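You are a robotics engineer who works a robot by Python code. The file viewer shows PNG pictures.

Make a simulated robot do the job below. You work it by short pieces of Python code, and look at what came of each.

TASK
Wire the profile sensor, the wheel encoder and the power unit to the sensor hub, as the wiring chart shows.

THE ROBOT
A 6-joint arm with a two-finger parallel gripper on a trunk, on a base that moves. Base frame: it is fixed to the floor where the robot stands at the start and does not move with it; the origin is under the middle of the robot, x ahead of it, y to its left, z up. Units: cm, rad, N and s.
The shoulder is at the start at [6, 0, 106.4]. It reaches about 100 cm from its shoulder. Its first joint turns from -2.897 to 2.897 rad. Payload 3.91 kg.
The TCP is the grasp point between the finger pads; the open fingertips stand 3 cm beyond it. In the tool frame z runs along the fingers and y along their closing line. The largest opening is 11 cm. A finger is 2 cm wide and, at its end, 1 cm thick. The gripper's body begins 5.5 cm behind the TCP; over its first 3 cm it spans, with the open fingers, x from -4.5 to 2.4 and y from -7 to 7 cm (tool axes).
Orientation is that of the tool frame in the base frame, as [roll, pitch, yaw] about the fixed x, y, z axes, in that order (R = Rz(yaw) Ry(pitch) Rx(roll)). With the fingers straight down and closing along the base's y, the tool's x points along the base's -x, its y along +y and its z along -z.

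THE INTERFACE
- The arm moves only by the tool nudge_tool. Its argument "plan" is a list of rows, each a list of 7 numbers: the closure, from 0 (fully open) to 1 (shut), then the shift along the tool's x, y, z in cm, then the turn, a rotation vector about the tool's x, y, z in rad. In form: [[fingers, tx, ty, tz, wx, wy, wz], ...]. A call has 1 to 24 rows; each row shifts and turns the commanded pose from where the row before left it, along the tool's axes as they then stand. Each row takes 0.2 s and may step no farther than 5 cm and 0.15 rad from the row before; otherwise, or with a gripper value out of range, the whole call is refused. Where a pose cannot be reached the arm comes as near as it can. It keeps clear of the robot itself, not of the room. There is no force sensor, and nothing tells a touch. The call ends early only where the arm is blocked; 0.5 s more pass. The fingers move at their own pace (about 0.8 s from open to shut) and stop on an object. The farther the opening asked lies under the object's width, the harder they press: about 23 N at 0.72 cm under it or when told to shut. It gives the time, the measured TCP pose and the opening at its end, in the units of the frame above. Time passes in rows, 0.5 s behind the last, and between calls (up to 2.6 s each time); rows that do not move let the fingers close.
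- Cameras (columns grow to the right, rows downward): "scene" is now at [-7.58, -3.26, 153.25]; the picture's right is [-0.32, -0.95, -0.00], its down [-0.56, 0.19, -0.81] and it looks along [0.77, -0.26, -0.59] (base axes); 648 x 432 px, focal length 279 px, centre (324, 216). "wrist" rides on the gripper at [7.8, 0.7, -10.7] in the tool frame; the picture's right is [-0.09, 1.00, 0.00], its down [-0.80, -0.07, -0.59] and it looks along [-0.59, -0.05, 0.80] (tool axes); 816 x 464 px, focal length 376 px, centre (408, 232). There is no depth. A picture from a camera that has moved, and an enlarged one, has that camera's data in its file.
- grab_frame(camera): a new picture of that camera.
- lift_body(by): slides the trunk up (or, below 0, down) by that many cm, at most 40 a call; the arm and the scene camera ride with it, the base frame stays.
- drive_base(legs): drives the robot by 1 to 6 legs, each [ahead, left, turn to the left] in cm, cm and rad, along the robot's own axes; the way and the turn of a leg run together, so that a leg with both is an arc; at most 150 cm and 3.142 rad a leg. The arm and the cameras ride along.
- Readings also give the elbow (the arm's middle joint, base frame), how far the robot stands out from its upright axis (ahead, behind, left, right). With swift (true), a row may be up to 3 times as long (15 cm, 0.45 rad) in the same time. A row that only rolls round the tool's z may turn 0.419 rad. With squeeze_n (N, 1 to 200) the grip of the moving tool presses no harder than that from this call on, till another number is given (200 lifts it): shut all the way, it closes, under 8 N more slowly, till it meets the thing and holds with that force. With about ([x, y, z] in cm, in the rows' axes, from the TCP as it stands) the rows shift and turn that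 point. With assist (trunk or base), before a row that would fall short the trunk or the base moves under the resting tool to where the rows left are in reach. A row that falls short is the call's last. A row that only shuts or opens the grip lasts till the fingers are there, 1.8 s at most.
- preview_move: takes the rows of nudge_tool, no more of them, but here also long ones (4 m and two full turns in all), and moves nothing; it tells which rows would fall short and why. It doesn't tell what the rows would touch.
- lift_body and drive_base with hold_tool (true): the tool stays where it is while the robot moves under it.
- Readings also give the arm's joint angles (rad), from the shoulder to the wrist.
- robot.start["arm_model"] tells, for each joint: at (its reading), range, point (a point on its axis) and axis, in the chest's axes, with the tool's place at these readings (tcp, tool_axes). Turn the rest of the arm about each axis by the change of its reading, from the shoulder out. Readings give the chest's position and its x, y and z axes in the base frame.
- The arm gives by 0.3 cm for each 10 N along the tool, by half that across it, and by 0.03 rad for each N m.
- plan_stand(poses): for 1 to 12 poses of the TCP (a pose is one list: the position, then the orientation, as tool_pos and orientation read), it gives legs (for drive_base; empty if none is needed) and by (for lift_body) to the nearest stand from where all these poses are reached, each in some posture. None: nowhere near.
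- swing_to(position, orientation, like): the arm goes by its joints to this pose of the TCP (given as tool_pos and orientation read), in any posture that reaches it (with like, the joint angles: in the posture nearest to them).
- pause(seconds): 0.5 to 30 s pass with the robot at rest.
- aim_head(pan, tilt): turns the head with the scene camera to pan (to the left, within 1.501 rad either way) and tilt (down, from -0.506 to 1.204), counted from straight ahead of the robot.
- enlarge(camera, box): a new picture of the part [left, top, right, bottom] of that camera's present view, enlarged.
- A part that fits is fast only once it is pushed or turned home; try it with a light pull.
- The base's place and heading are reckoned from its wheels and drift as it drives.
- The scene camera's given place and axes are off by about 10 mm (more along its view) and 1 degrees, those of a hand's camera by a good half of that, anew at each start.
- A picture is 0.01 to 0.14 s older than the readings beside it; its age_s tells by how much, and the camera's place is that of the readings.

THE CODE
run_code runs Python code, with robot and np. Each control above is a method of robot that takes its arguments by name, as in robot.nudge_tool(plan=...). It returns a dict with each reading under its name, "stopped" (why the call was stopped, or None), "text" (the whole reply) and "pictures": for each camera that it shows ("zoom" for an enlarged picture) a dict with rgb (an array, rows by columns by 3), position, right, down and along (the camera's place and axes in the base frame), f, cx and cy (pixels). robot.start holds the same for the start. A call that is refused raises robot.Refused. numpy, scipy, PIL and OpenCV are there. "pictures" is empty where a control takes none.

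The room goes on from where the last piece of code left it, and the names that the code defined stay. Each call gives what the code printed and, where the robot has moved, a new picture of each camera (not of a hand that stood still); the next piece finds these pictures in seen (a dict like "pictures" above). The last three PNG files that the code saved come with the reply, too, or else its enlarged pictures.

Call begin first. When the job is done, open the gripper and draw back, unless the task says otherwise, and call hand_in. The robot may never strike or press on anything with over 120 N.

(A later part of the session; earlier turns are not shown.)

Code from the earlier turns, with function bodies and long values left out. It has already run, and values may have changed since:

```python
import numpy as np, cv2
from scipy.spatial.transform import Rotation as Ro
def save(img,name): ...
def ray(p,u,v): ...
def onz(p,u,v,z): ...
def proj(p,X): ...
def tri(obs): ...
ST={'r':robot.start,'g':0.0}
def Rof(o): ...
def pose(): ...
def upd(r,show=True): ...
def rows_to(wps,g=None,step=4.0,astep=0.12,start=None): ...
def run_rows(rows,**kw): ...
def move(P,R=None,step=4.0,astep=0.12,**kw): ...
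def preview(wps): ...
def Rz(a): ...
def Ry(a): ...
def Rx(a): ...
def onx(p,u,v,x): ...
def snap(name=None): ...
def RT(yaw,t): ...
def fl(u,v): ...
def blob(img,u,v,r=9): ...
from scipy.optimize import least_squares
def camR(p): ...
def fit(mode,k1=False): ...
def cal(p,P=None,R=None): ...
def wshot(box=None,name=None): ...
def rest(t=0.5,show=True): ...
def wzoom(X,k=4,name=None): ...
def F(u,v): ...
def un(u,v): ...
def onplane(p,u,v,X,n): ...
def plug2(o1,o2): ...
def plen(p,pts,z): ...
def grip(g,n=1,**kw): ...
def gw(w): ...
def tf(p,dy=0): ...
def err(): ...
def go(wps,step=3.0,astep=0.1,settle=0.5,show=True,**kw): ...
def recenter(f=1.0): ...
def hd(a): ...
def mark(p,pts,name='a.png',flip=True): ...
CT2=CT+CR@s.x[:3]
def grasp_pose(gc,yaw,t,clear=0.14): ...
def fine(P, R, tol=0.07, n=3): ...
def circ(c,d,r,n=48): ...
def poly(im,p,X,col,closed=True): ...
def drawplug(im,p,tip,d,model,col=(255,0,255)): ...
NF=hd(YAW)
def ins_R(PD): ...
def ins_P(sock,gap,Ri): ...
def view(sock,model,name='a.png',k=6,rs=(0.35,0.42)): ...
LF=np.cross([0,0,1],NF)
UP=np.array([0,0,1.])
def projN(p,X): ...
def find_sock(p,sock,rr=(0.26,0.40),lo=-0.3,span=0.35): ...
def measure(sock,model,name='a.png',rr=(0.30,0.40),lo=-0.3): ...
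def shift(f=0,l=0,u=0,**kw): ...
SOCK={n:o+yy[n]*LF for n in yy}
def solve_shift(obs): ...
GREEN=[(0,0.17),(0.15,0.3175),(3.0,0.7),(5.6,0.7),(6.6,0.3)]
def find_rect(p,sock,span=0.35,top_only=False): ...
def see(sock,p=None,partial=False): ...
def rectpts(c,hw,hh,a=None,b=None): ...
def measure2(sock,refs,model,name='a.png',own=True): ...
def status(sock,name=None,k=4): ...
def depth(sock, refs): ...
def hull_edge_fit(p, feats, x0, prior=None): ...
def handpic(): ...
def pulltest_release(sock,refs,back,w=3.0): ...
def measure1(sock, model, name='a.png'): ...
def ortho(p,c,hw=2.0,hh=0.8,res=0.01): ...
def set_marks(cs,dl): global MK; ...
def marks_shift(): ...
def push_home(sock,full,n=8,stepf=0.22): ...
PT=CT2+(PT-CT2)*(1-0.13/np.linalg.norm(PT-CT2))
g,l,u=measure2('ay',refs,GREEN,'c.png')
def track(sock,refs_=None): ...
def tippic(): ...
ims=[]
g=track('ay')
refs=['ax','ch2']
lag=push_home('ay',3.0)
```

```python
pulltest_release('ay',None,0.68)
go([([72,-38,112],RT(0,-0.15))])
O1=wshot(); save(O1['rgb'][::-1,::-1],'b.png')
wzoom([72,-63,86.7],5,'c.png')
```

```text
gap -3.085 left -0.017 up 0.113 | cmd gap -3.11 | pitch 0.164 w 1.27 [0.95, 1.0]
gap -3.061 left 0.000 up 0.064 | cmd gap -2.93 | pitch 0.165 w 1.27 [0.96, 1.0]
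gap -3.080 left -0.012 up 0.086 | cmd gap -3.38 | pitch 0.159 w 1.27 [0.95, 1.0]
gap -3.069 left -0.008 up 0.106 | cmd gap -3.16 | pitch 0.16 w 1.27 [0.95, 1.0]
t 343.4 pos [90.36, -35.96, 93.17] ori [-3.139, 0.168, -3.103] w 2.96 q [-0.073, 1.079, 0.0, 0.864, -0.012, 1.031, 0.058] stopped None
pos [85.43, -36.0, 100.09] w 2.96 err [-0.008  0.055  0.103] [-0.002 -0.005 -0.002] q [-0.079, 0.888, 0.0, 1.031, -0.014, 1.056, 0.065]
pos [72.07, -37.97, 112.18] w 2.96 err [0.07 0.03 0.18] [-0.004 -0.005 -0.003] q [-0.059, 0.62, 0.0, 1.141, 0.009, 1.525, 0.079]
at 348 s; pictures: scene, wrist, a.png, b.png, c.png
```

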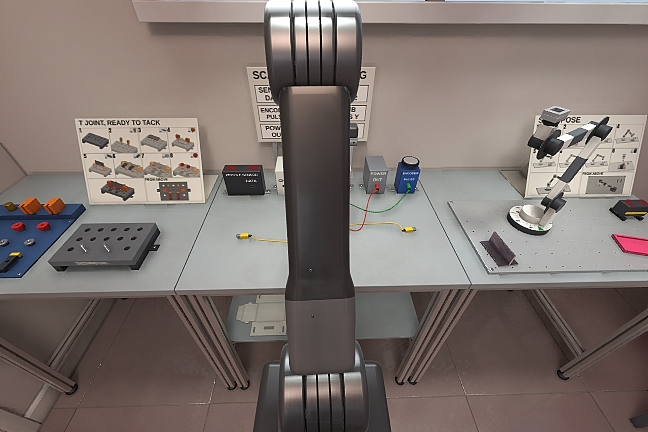

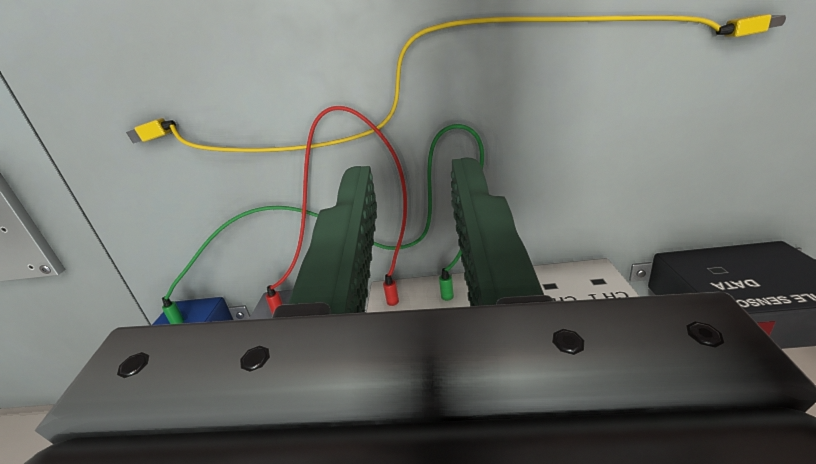

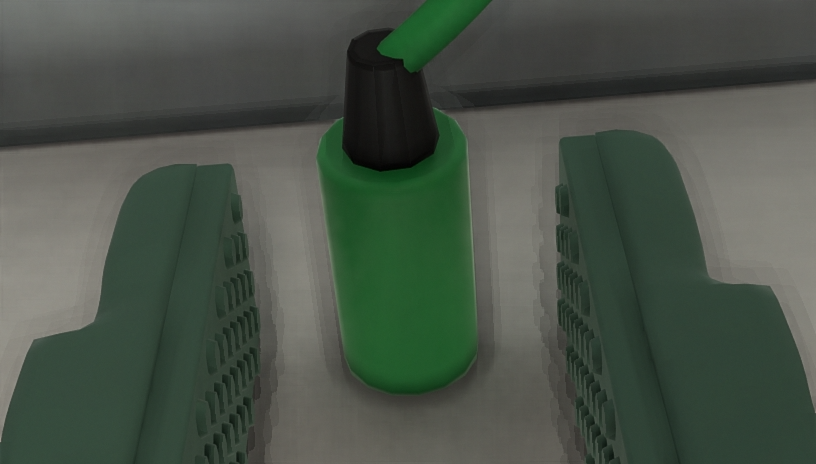

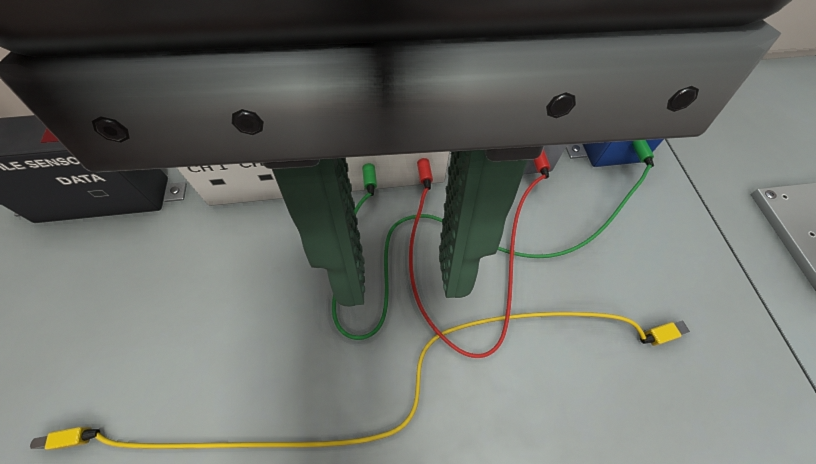

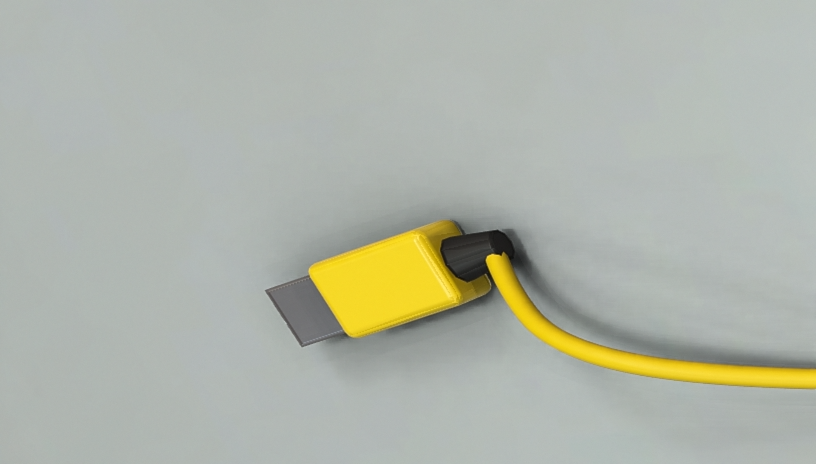

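```python
C,Rc=ST['C']; ST['C']=(C+[0.0,0.0,0.12],Ro.from_rotvec([-0.002,-0.003,-0.002]).as_matrix()@Rc)
X=onz(O1,148,130,86.9); print(X)
go([([69,-60,100],RT(0.2,0.3)),([68.5,-65,94],RT(0.35,0.45))])
E1z=wzoom(X,4,'a.png')
go([([71,-63,96],RT(-0.5,0.2)),([71.5,-62,95],RT(-1.3,0.1))])
E2z=wzoom(X,4,'b.png')
```

```text
[ 72.754 -63.849  86.9  ]
pos [68.48, -64.88, 93.82] w 2.96 err [-0.02  0.12 -0.18] [-0.001 -0.     0.001] q [0.578, 0.794, 0.0, 1.398, 0.538, 0.735, -1.276]
pos [71.33, -62.14, 94.88] w 2.96 err [-0.17 -0.14 -0.12] [-0.003 -0.001 -0.002] q [0.344, 0.841, 0.0, 1.309, -0.101, 0.934, 1.033]
at 357 s; pictures: scene, wrist, a.png, b.png
```

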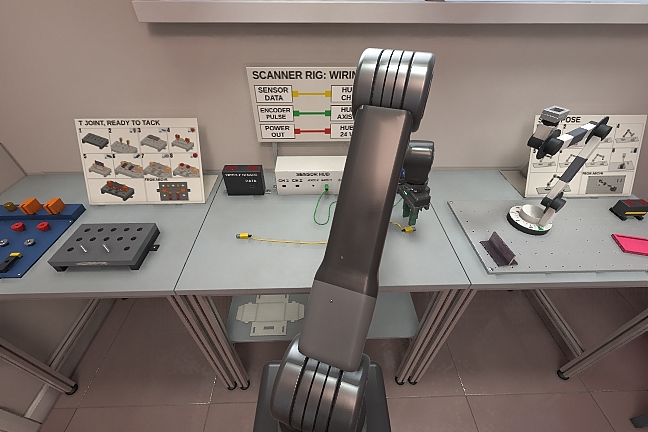

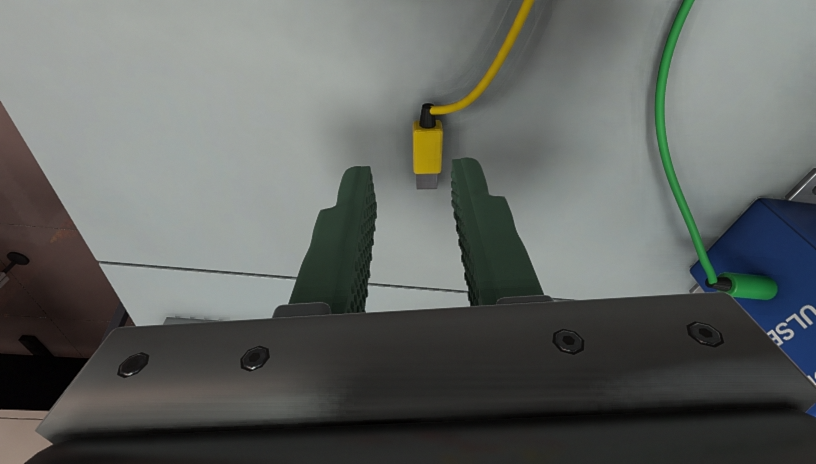

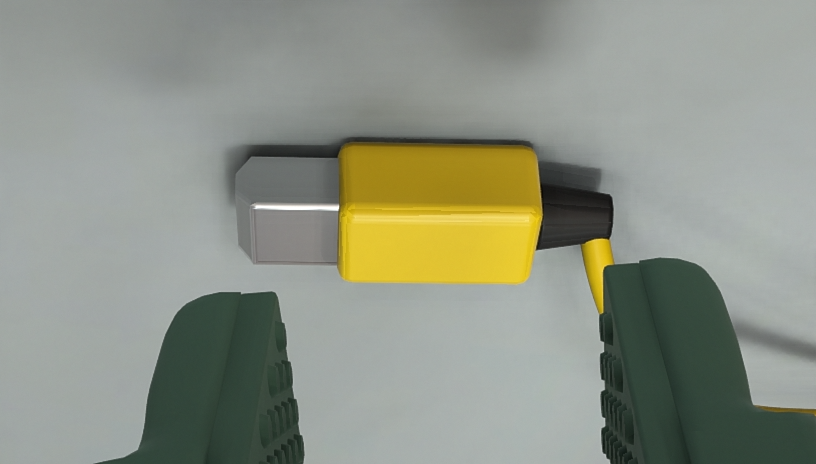

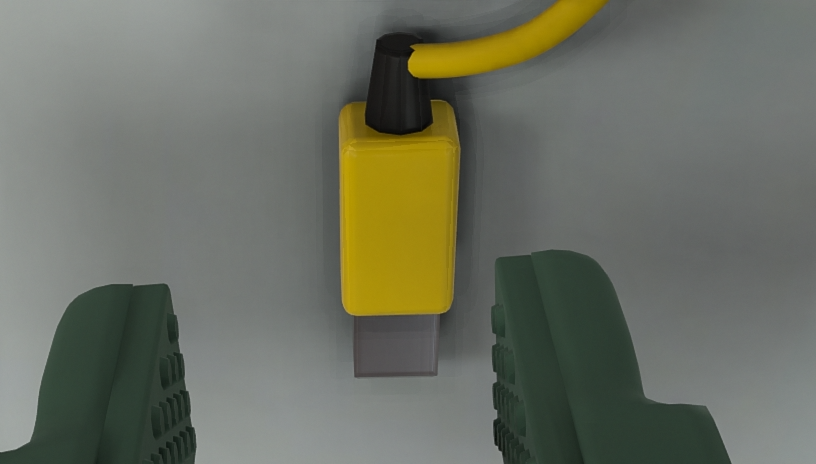

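```python
a,e1=tri([(E1z,253,206),(E2z,355,376)]);b,e2=tri([(E1z,253,262),(E2z,437,374)]);tl,e3=tri([(E1z,612,216),(E2z,398,44)])
print(a,b,tl,e1,e2,e3,np.linalg.norm(a-b))
m=(a+b)/2; d=m-[0,0,0.4]-tl; print('len',np.linalg.norm(d),d/np.linalg.norm(d)); d/=np.linalg.norm(d)
w=np.cross([0,0,1],d); w/=np.linalg.norm(w); hz=np.cross(d,w)
def loc(X): return np.array([(X-tl)@d,(X-tl)@w,(X-tl)@hz])
for nm,uv,off in [('shell bot front',(250,157),-0.6),('shell bot rear',(338,158),-0.6),('shell top rear',(338,207),-0.6),('tip',(236,173),-0.43),('body front',(339,180),-0.8),('body rear',(541,185),-0.8),('body bottom',(440,143),-0.8),('body far top',(440,283),0.8)]:
    print(nm,loc(onplane(E1z,*uv,tl+off*w,w)))
for nm,uv,off in [('rear l',(340,150),0.55),('rear r',(460,150),0.55),('front l',(342,300),0.55),('front r',(453,300),0.55),('front edge',(397,315),0.62)]:
    print(nm,loc(onplane(E2z,*uv,tl+off*hz,hz)))
Y1=(tl,d)
gc=tl+2.05*d; print(gc)
grip(gw(3.2))
Pg,Rg,zp=grasp_pose(gc,np.arctan2(d[1],d[0]),np.radians(8)); print(Pg,zp)
go([(Pg+[0,0,2.0],Rg)],step=1.5)
fine(Pg+[0,0,2.0],Rg,tol=0.12,n=1)
RP1=wshot([280,100,552,255]); mark(RP1,[a,b,tl],flip=False)
```

```text
[ 72.427 -65.995  87.207] [ 73.56  -65.793  87.167] [ 72.003 -61.334  86.826] [0.04, 0.04] [0.04, 0.04] [0.05, 0.05] 1.151270764074943
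len 4.666700324946524 [ 0.212 -0.977 -0.009]
shell bot front [ 4.668 -0.6   -0.389]
shell bot rear [ 3.554 -0.6   -0.402]
shell top rear [ 3.556 -0.6    0.396]
tip [ 4.849 -0.43  -0.272]
body front [ 3.545 -0.8    0.136]
body rear [ 1.01  -0.8    0.154]
body bottom [ 2.261 -0.8   -0.503]
body far top [2.182 0.8   0.474]
rear l [ 1.132 -0.703  0.55 ]
rear r [1.184 0.772 0.55 ]
front l [ 3.328 -0.718  0.55 ]
front r [3.382 0.758 0.55 ]
front edge [3.546 0.011 0.62 ]
[ 72.438 -63.337  86.809]
t 357.5 pos [71.31, -62.0, 94.88] ori [-3.141, 0.096, 1.842] w 3.17 q [0.346, 0.843, 0.0, 1.306, -0.101, 0.937, 1.03] stopped None
[ 72.398 -63.15   89.25 ] 2.443909734981459
pos [72.37, -63.21, 91.15] w 3.17 err [-0.028 -0.06  -0.1  ] [ 0.001 -0.002 -0.002] q [0.346, 0.918, 0.0, 1.299, -0.155, 0.855, 1.129]
fine [ 72.37 -63.21  91.15] [-0.028 -0.06  -0.1  ] [ 0.001 -0.002 -0.002]
at 359 s; pictures: scene, wrist, a.png
```

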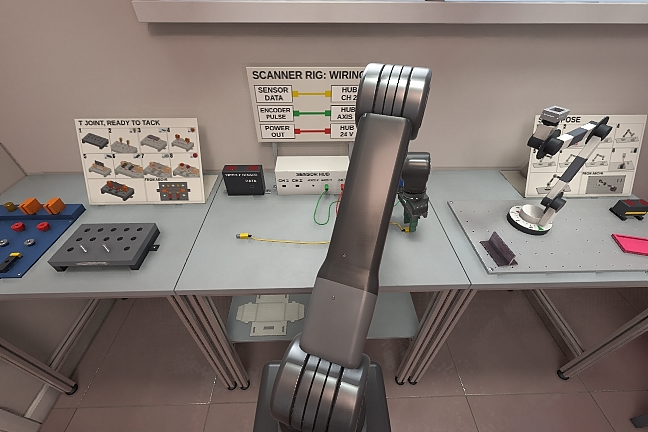

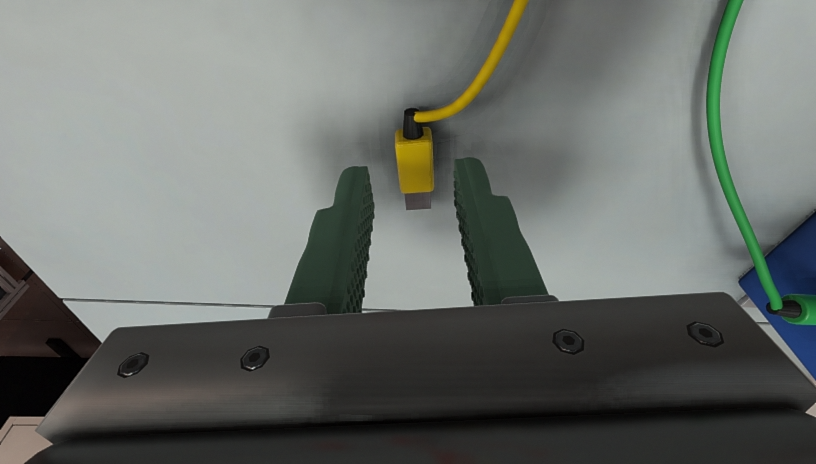

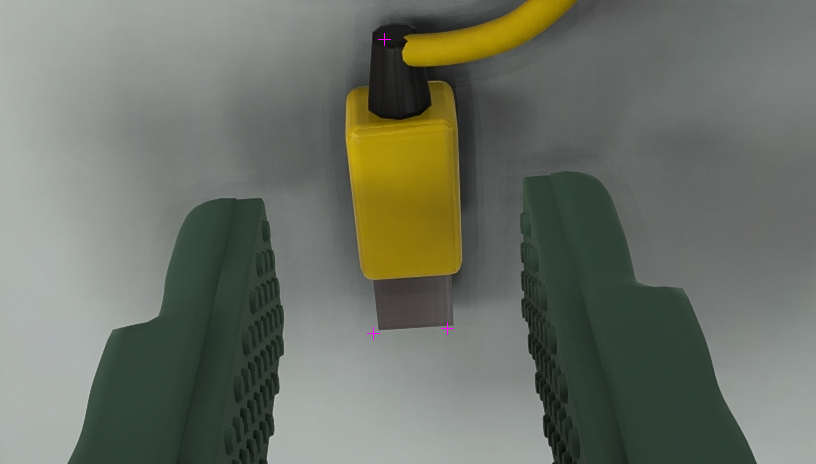

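```python
C,Rc=ST['C']; off=Rc@np.array([0,0.1,0])
go([(C+off,Rc)],show=False,settle=0); go([(C+off-[0,0,1.9],Rc)],step=0.7)
HB=[312,122,516,256]
H00=wshot(HB,'a.png')
r=grip(1.0); rest()
H0=wshot(HB,'b.png')
C,Rc=ST['C']
if not r['stopped']: go([(C+[0,0,2.5],Rc)],step=1.0)
H2=wshot(HB,'c.png')
```

```text
pos [72.51, -63.14, 89.35] w 3.17 err [ 0.015 -0.011  0.   ] [ 0.001 -0.002 -0.002] q [0.344, 0.953, 0.0, 1.3, -0.161, 0.82, 1.138]
t 361.7 pos [72.5, -63.11, 89.36] ori [3.141, 0.139, 1.782] w 1.41 q [0.344, 0.953, 0.0, 1.299, -0.161, 0.822, 1.138] stopped None
t 362.2 pos [72.5, -63.11, 89.36] ori [3.141, 0.139, 1.782] w 1.41 q [0.344, 0.953, 0.0, 1.299, -0.161, 0.822, 1.138] stopped None
pos [72.34, -63.12, 91.81] w 1.41 err [-0.155  0.009 -0.04 ] [ 0.003 -0.002  0.001] q [0.346, 0.911, 0.0, 1.295, -0.154, 0.867, 1.126]
at 364 s; pictures: scene, wrist, a.png, b.png, c.png
```

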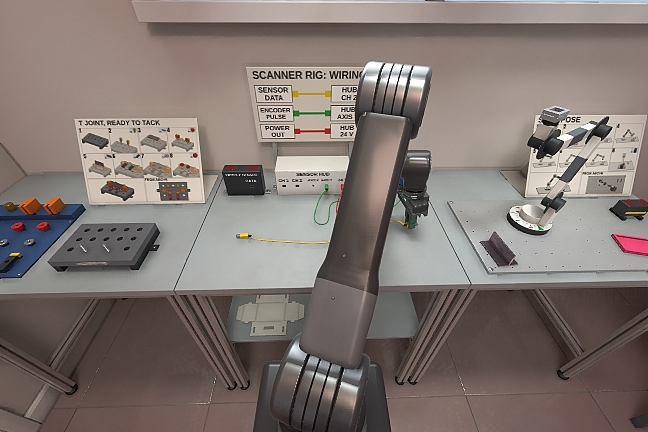

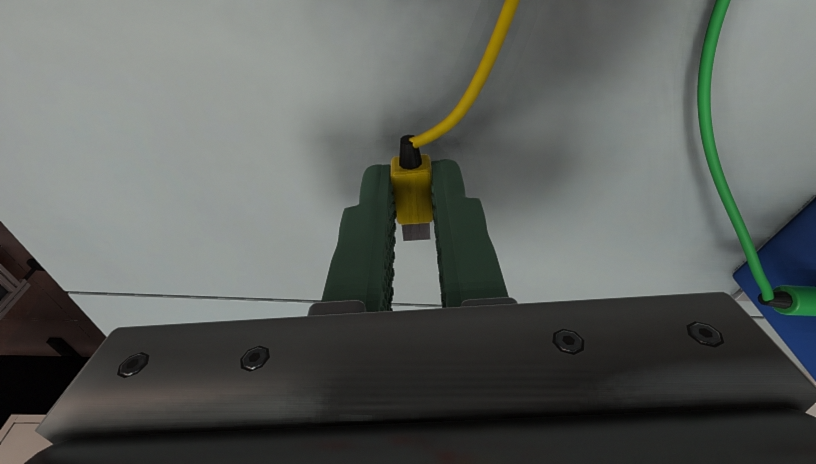

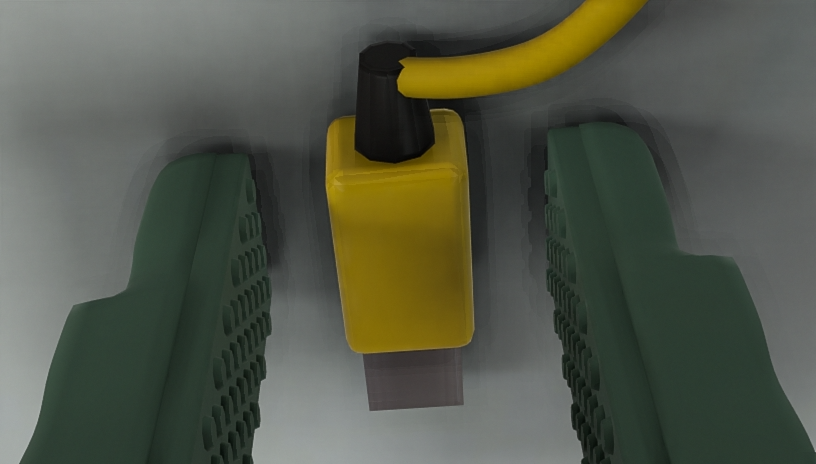

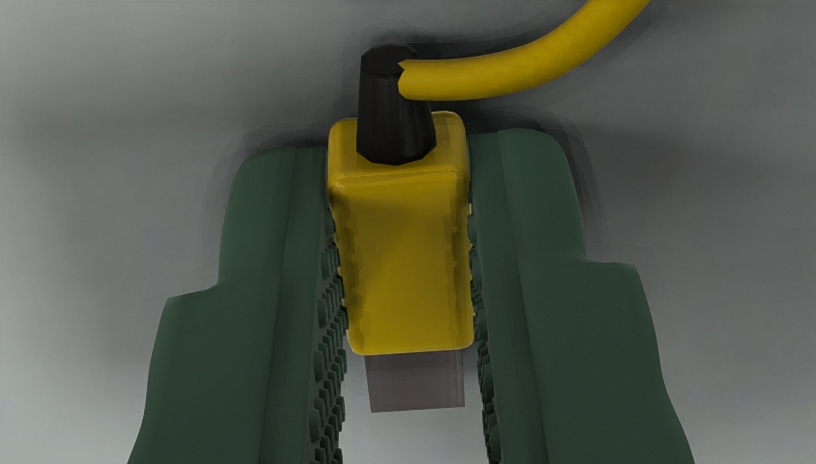

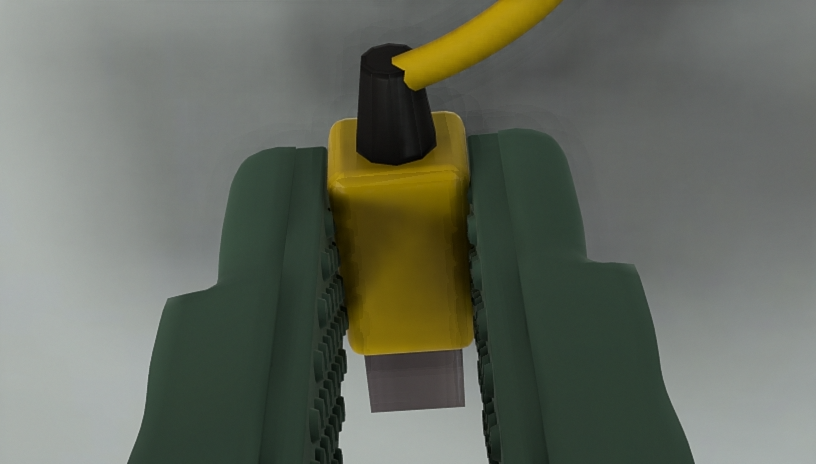

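```python
def rect_fit(p,tail,cl,cr,rl,rr_,prior,hw=0.6,bw=0.75):
    q=cal(p,np.zeros(3),np.eye(3))
    def mk(x):
        d=np.array([-np.cos(x[3])*np.cos(x[4]),np.sin(x[4]),np.sin(x[3])*np.cos(x[4])])
        w=np.array([0,1.,0]); w=w-d*(w@d); w/=np.linalg.norm(w); h=np.cross(d,w)
        if h[2]>0: h=-h
        return x[:3],d,w*np.cos(x[5])+h*np.sin(x[5]),h*np.cos(x[5])-w*np.sin(x[5])
    def res(x):
        tip,d,w,h=mk(x)
        r=[proj(q,tip-4.85*d)-tail,proj(q,tip-0.18*d+0.4*h-hw*w)-cl,proj(q,tip-0.18*d+0.4*h+hw*w)-cr]
        r.append([proj(q,tip-3.72*d+0.52*h-bw*w)[0]-rl,proj(q,tip-3.72*d+0.52*h+bw*w)[0]-rr_,(x[3]-prior[0])/prior[1],x[5]/0.02])
        return np.concatenate(r)
    s=least_squares(res,[-2.7,0,3,0.14,0,0]); sd=np.sqrt(np.diag(np.linalg.inv(s.jac.T@s.jac)))
    print('x',np.round(s.x,3),'sd',np.round(sd,3),'res',np.round(s.fun,1)); return mk(s.x)
t_,d_,w_,h_=rect_fit(H00,(387,58),(369.5,410.5),(463.5,405),326,469,(0.14,0.01)); print('world',H00['P']+H00['R']@t_,H00['R']@d_)
PT,PD,PWv,PH=rect_fit(H2,(389,60),(371,412.5),(465,406.5),328,470,(0.14,0.01)); print('world',H0['P']+H0['R']@PT,H0['R']@PD)
def PW(R): return R@PWv
t8=np.radians(8)
go([([62,-60,92.5],RT(-1.5,t8)),([57,-50,94],RT(-1.5,t8))],step=1.5,astep=0.07)
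z=robot.enlarge(camera='scene',box=[215,150,425,290])['pictures']['zoom']; save(z['rgb'],'c.png')
```

```text
x [-2.61  -0.042  2.943  0.133 -0.008 -0.005] sd [0.043 0.011 0.054 0.008 0.003 0.013] res [ 0.8  0.4 -1.2  0.2  1.4 -0.7 -0.7 -0.3 -0.7 -0.2]
world [ 73.104 -66.073  86.797] [ 0.202 -0.979  0.006]
x [-2.646 -0.026  2.951  0.129 -0.008 -0.006] sd [0.043 0.011 0.054 0.008 0.003 0.013] res [ 0.5  0.5 -1.1 -0.1  1.3 -0.5 -0.8  0.2 -1.1 -0.3]
world [ 73.111 -66.077  86.804] [ 0.202 -0.979  0.01 ]
pos [56.78, -50.02, 93.92] w 1.41 err [-0.22 -0.02 -0.08] [ 0.007 -0.002 -0.   ] q [0.15, 0.581, 0.0, 1.911, -0.223, 0.632, 1.546]
at 368 s; pictures: scene, wrist, c.png
```

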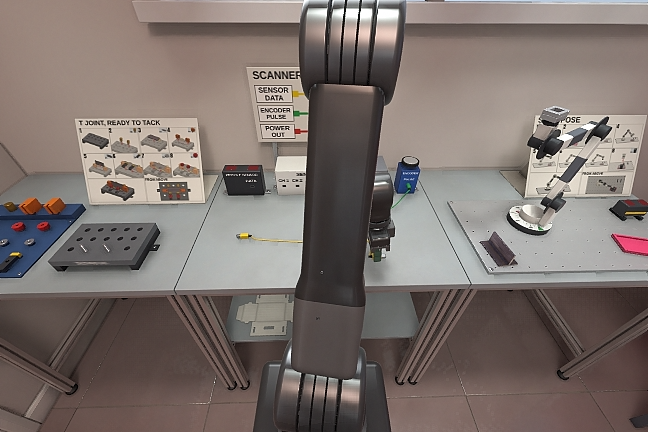

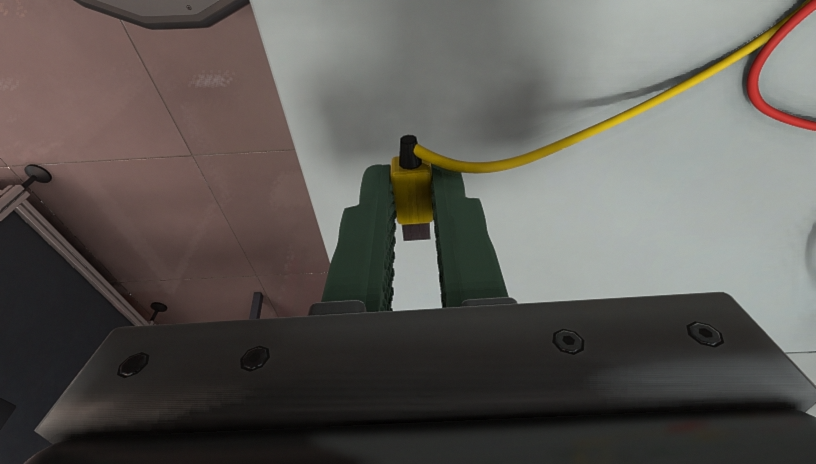

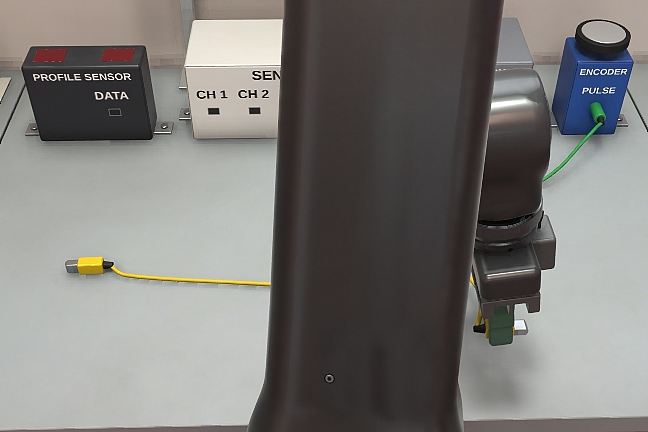

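```python
go([([55,-44,101],RT(-1.1,t8)),([58,-38,110],RT(-0.4,0.0))],step=1.5,astep=0.07)
save(wshot()['rgb'][::-1,::-1],'a.png')
```

```text
pos [57.89, -37.93, 109.98] w 1.41 err [-0.11  0.07 -0.02] [-0.001  0.002 -0.005] q [-0.094, 0.278, 0.0, 1.695, 0.0, 1.173, 0.517]
at 373 s; pictures: scene, wrist, a.png
```

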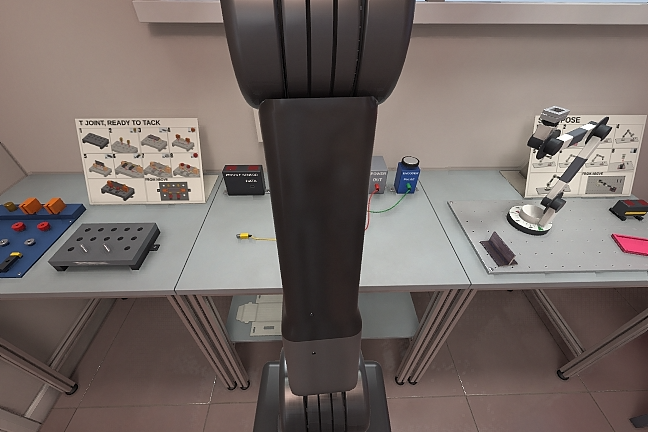

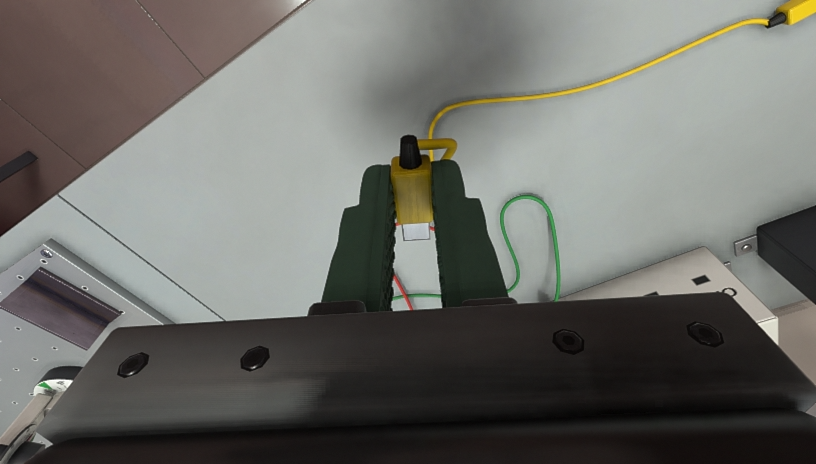

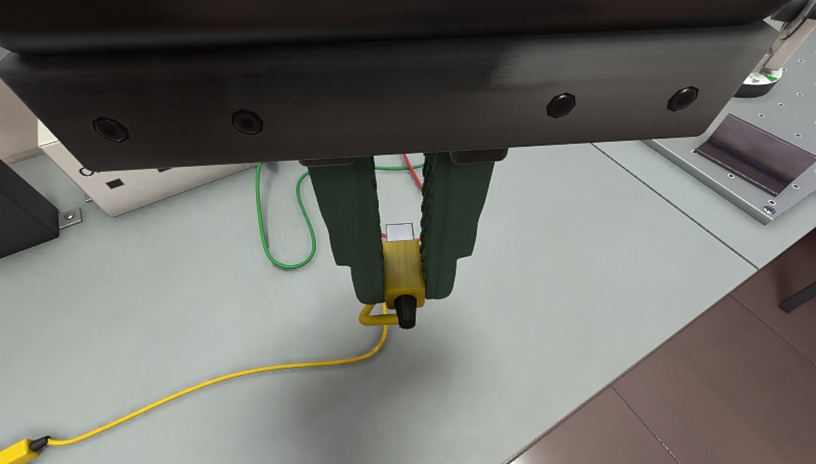

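```python
go([([66,-27,110],RT(0.0,0.0))],step=1.5,astep=0.07)
save(wshot()['rgb'][::-1,::-1],'a.png')
```

```text
pos [65.94, -26.75, 109.94] w 1.41 err [-0.06  0.25 -0.06] [0.001 0.002 0.001] q [-0.309, 0.464, 0.0, 1.445, 0.002, 1.234, 0.325]
at 376 s; pictures: scene, wrist, a.png
```

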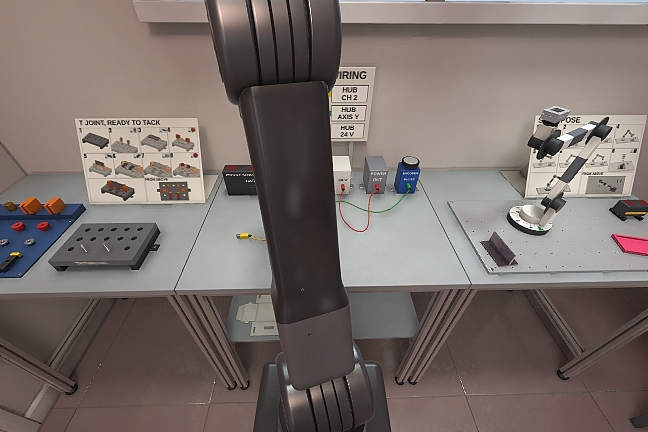

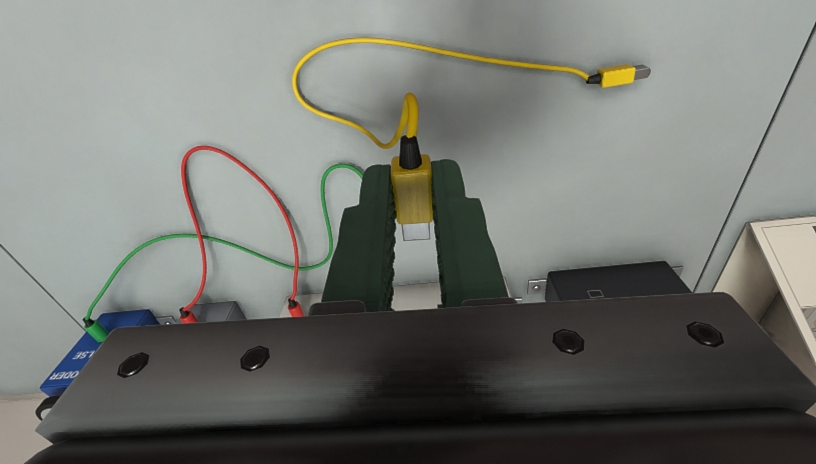

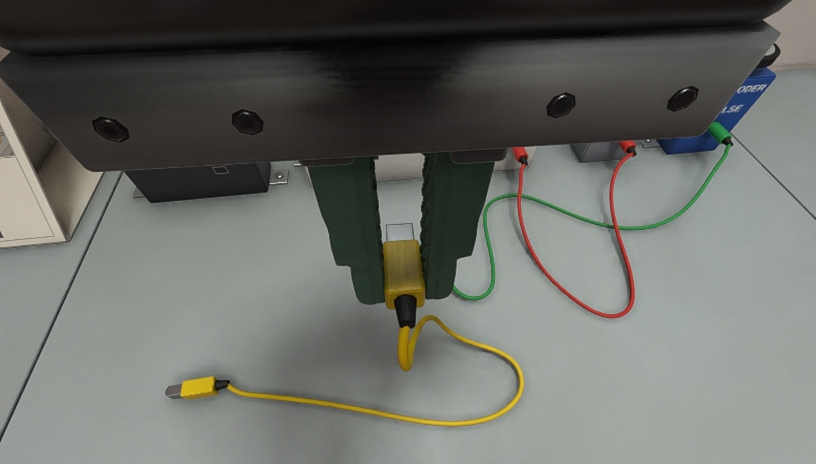

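```python
def ins_R2():
    a=PD; b=PWv
    return np.column_stack([NF,LF,UP])@np.column_stack([a,b,np.cross(a,b)]).T
PT=CT2+(PT-CT2)*(1-0.05/np.linalg.norm(PT-CT2))
Ri=ins_R2(); print(Ro.from_matrix(Ri).as_euler('xyz'))
go([([77,-25.5,103],Ri),(ins_P('ch2',5,Ri)+[0,0,1],Ri)],step=1.5,astep=0.07)
go([(ins_P('ch2',1.5,Ri),Ri)],step=1)
def measure2(sock,refs,model,name='a.png',own=True):
    P,R=pose(); p=wzoom(P+R@PT,6)
    ob=([see(sock,p,True)] if own else [])+[see(n) for n in refs]
    dl,rs=solve_shift([o[:3] for o in ob])
    tip=P+R@PT; c=SOCK[sock]-dl; e=c-tip; im=p['rgb'].copy(); dd=R@PD; w=R@PWv; h=np.cross(dd,w)
    poly(im,p,rectpts(tip,0.42,0.22,w,h),(255,0,255));poly(im,p,rectpts(tip-0.18*dd,0.6,0.4,w,h),(255,0,255)); poly(im,p,rectpts(c,0.65,0.45),(0,255,255))
    save(np.hstack([p['rgb'][::-1,::-1][:,150:-150],im[::-1,::-1][:,150:-150]]),name)
    print('scores',[round(float(o[3]),2) for o in ob],'res',np.round(rs,1),'dl',dl,f'| gap {e@NF:.3f} need left {e@LF:.3f} up {e@UP:.3f} | axis left {dd@LF:.4f} up {dd@UP:.4f} roll {w@UP:.4f}')
    return e@NF,e@LF,e@UP
refs=['ax','ch1']
g,l,u=measure2('ch2',refs,'rect','a.png')
```

```text
[ 3.136  0.129 -3.092]
pos [83.6, -25.57, 94.1] w 1.41 err [ 0.041 -0.191 -0.075] [-0.003  0.    -0.002] q [-0.248, 0.955, 0.0, 1.093, -0.028, 0.967, 0.232]
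pos [86.99, -25.18, 93.13] w 1.41 err [-0.065  0.049 -0.045] [-0.003  0.    -0.002] q [-0.239, 1.038, 0.0, 0.949, -0.026, 1.025, 0.22]
scores [0.86, 1.0, 1.0] res [ 0.5 -0.  -0.3 -1.  -0.2  1. ] dl [ 0.007 -0.009 -0.006] | gap 1.557 need left -0.030 up 0.052 | axis left -0.0018 up -0.0004 roll -0.0030
at 383 s; pictures: scene, wrist, a.png
```

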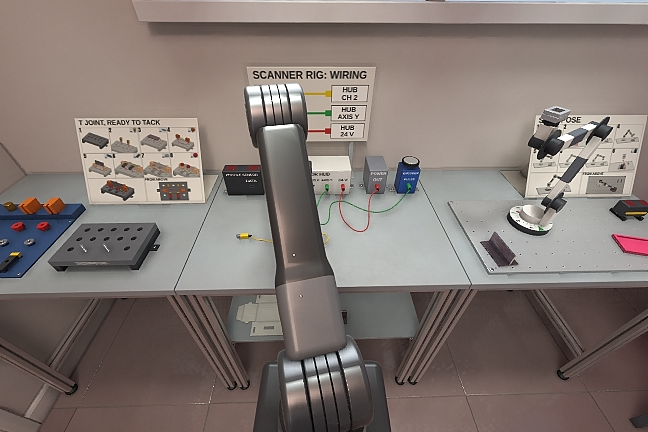

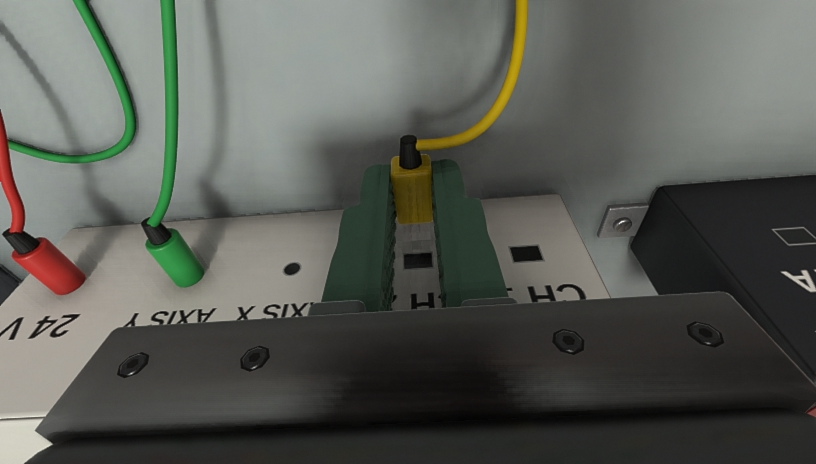

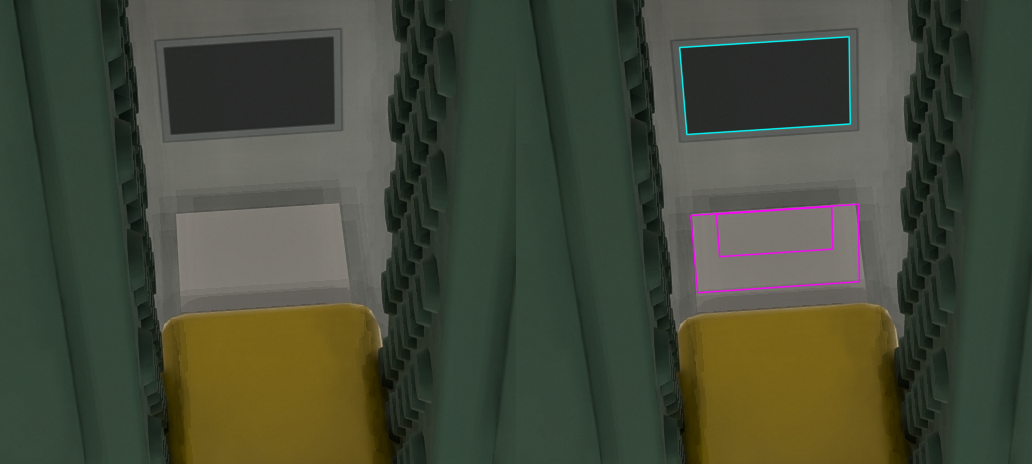

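```python
shift(g-0.8,l,u); g,l,u=measure2('ch2',refs,'rect','a.png')
shift(g-0.4,0.8*l,0.8*u); g,l,u=measure2('ch2',refs,'rect','b.png')
shift(g-0.12,0.6*l,0.6*u); g,l,u=measure2('ch2',refs,'rect','c.png')
```

```text
pos [87.65, -25.27, 93.1] w 1.41 err [-0.163 -0.044 -0.126] [-0.003  0.    -0.002] q [-0.234, 1.052, 0.0, 0.918, -0.024, 1.042, 0.215]
scores [0.78, 1.0, 1.0] res [ 0.6  0.2 -0.4 -1.  -0.3  0.8] dl [ 0.042 -0.024  0.059] | gap 0.867 need left 0.105 up 0.017 | axis left -0.0018 up -0.0004 roll -0.0030
pos [88.15, -25.13, 93.16] w 1.41 err [-0.126 -0.009 -0.08 ] [-0.002  0.001 -0.001] q [-0.234, 1.063, 0.0, 0.894, -0.024, 1.056, 0.215]
scores [0.89, 1.0, 1.0] res [ 0.5  0.2 -0.3 -0.9 -0.2  0.7] dl [ 0.057 -0.038  0.025] | gap 0.351 need left -0.004 up -0.006 | axis left -0.0006 up -0.0014 roll -0.0020
pos [88.34, -25.27, 93.23] w 1.41 err [-0.167 -0.156 -0.006] [-0.002  0.001 -0.001] q [-0.234, 1.068, 0.0, 0.885, -0.024, 1.059, 0.213]
scores [0.88, 1.0, 1.0] res [ 0.3 -0.  -0.2 -1.  -0.1  1. ] dl [ 0.054  0.109 -0.028] | gap 0.163 need left -0.003 up -0.023 | axis left -0.0006 up -0.0014 roll -0.0020
at 386 s; pictures: scene, wrist, a.png, b.png, c.png
```

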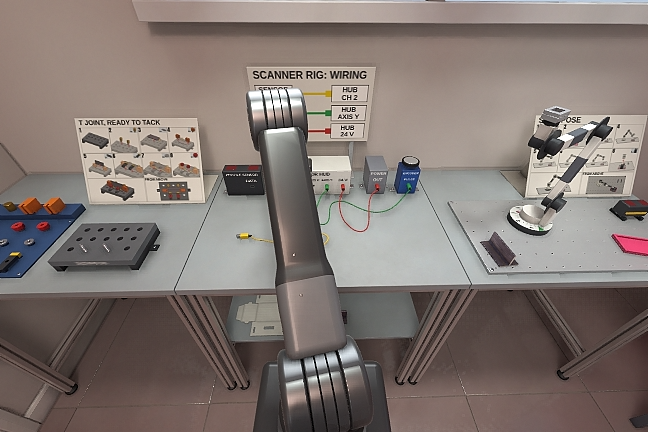

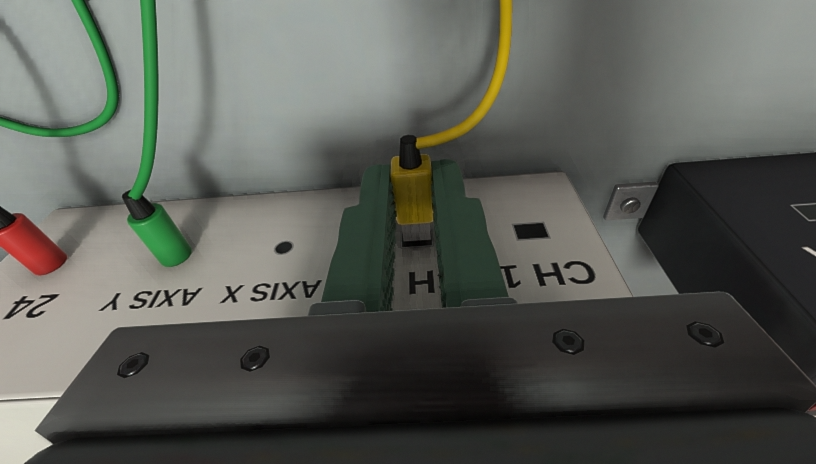

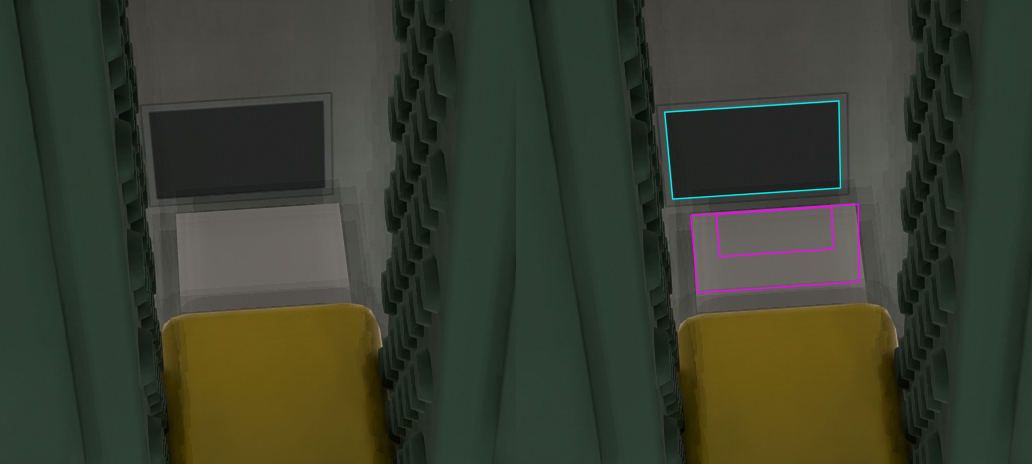

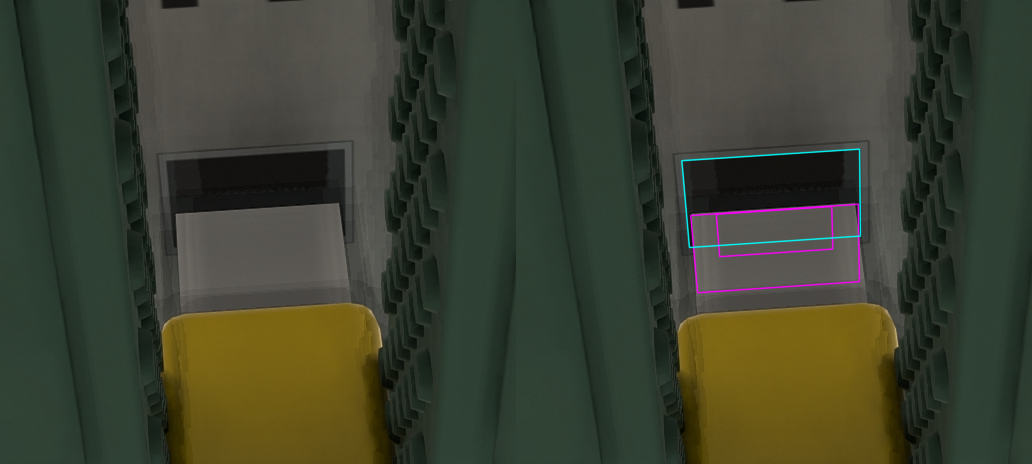

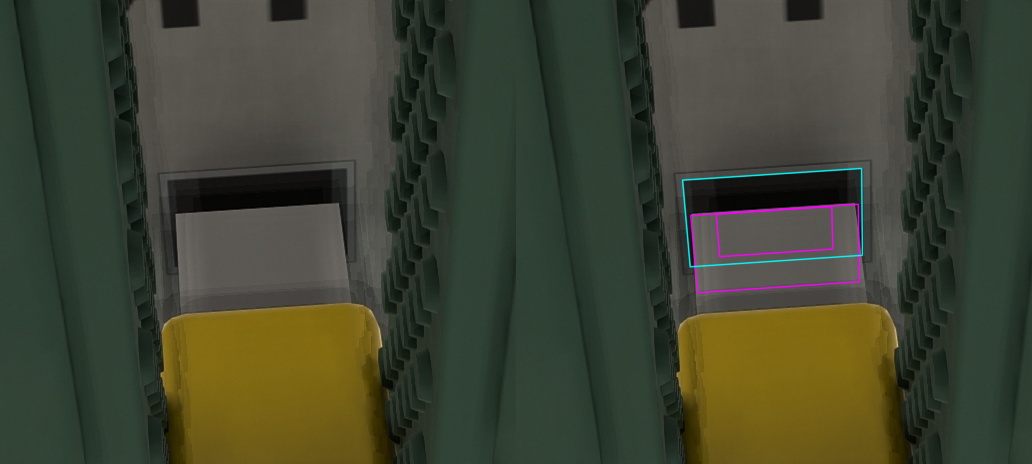

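```python
shift(0.22,0,-0.02,step=0.25); g,l,u=measure2('ch2',refs,'rect','a.png',own=False)
shift(0.22,0,0,step=0.25); g,l,u=measure2('ch2',refs,'rect','b.png',own=False)
shift(0.22,0,0,step=0.25); g,l,u=measure2('ch2',refs,'rect','c.png',own=False)
```

```text
pos [88.69, -25.24, 93.33] w 1.41 err [-0.037 -0.135  0.114] [-0.003 -0.001  0.   ] q [-0.232, 1.072, 0.0, 0.876, -0.024, 1.065, 0.211]
scores [1.0, 1.0] res [-0.1 -2.   0.1  2. ] dl [-0.11   0.031 -0.127] | gap -0.026 need left 0.053 up -0.030 | axis left 0.0002 up 0.0006 roll -0.0030
pos [88.84, -25.1, 93.23] w 1.41 err [-0.107 -0.005  0.014] [-0.002  0.002 -0.004] q [-0.232, 1.079, 0.0, 0.862, -0.024, 1.073, 0.213]
scores [1.0, 1.0] res [ 0.   0.4 -0.  -0.4] dl [-0.005 -0.044 -0.044] | gap -0.276 need left 0.008 up -0.004 | axis left -0.0036 up -0.0024 roll -0.0020
pos [89.04, -25.1, 93.16] w 1.41 err [-0.126 -0.014 -0.056] [-0.     0.005 -0.001] q [-0.232, 1.084, 0.0, 0.85, -0.024, 1.084, 0.213]
scores [1.0, 1.0] res [ 0.   0.1 -0.  -0.1] dl [-0.066 -0.041  0.042] | gap -0.407 need left -0.000 up -0.011 | axis left -0.0014 up -0.0054 roll -0.0000
at 390 s; pictures: scene, wrist, a.png, b.png, c.png
```

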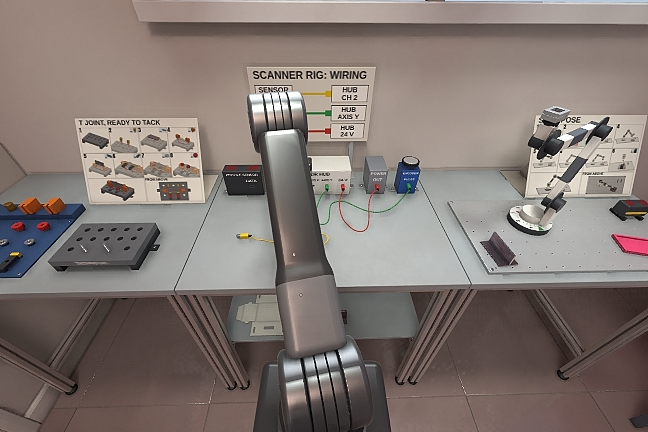

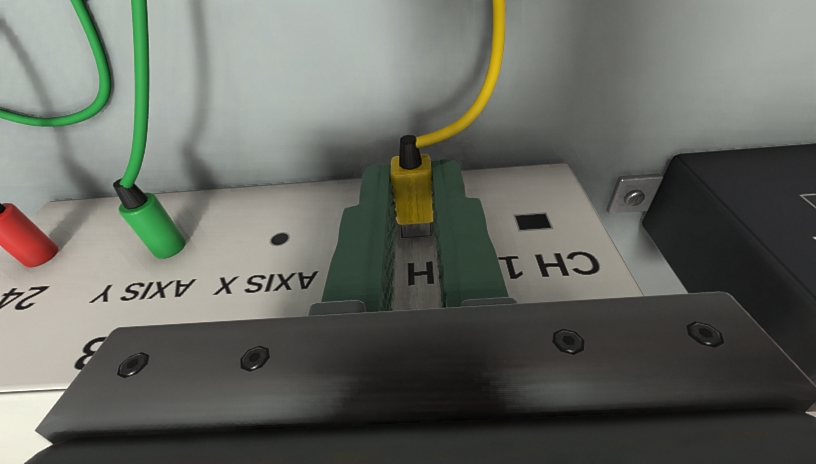

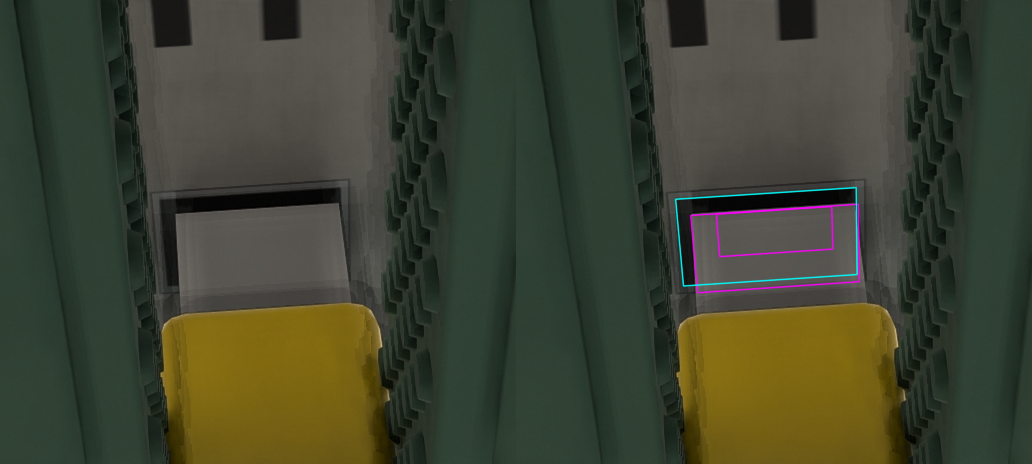

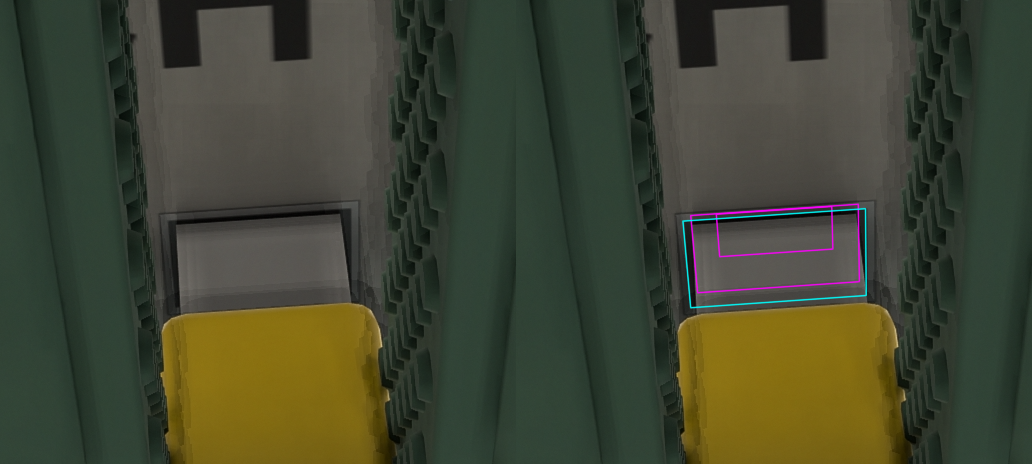

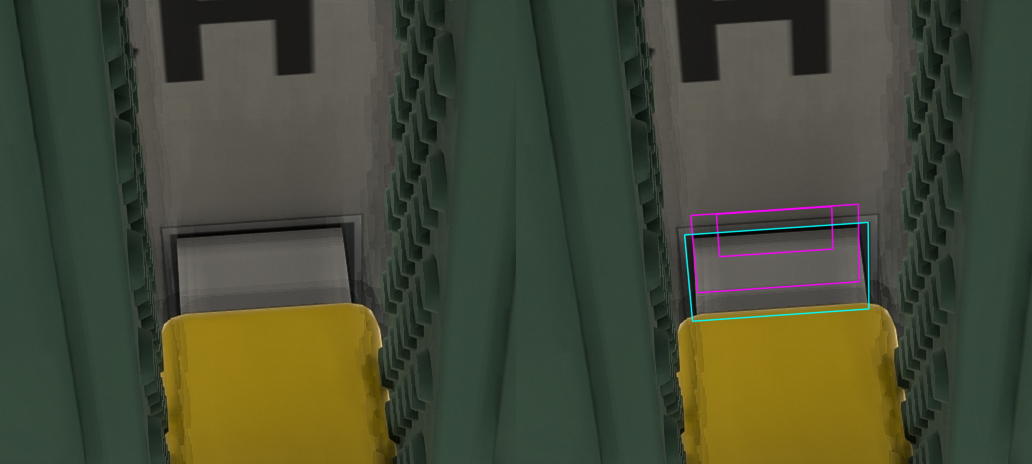

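```python
lag=push_home('ch2',1.3); print(lag)
```

```text
gap -0.412 left 0.002 up -0.005 | cmd gap -0.62 | pitch 0.124 w 1.41 [1.0, 1.0]
gap -0.625 left 0.003 up -0.008 | cmd gap -0.84 | pitch 0.126 w 1.41 [0.99, 1.0]
gap -0.765 left 0.001 up -0.001 | cmd gap -1.06 | pitch 0.119 w 1.41 [0.99, 1.0]
gap -0.861 left -0.002 up -0.009 | cmd gap -1.28 | pitch 0.118 w 1.41 [0.99, 1.0]
gap -1.187 left -0.009 up -0.003 | cmd gap -1.50 | pitch 0.119 w 1.41 [0.99, 1.0]
gap -1.288 left -0.004 up -0.006 | cmd gap -1.72 | pitch 0.118 w 1.41 [0.99, 1.0]
gap -1.297 left -0.003 up 0.002 | cmd gap -1.94 | pitch 0.112 w 1.41 [0.99, 1.0]
0.6384740514909246
at 396 s; pictures: scene, wrist, a.png
```

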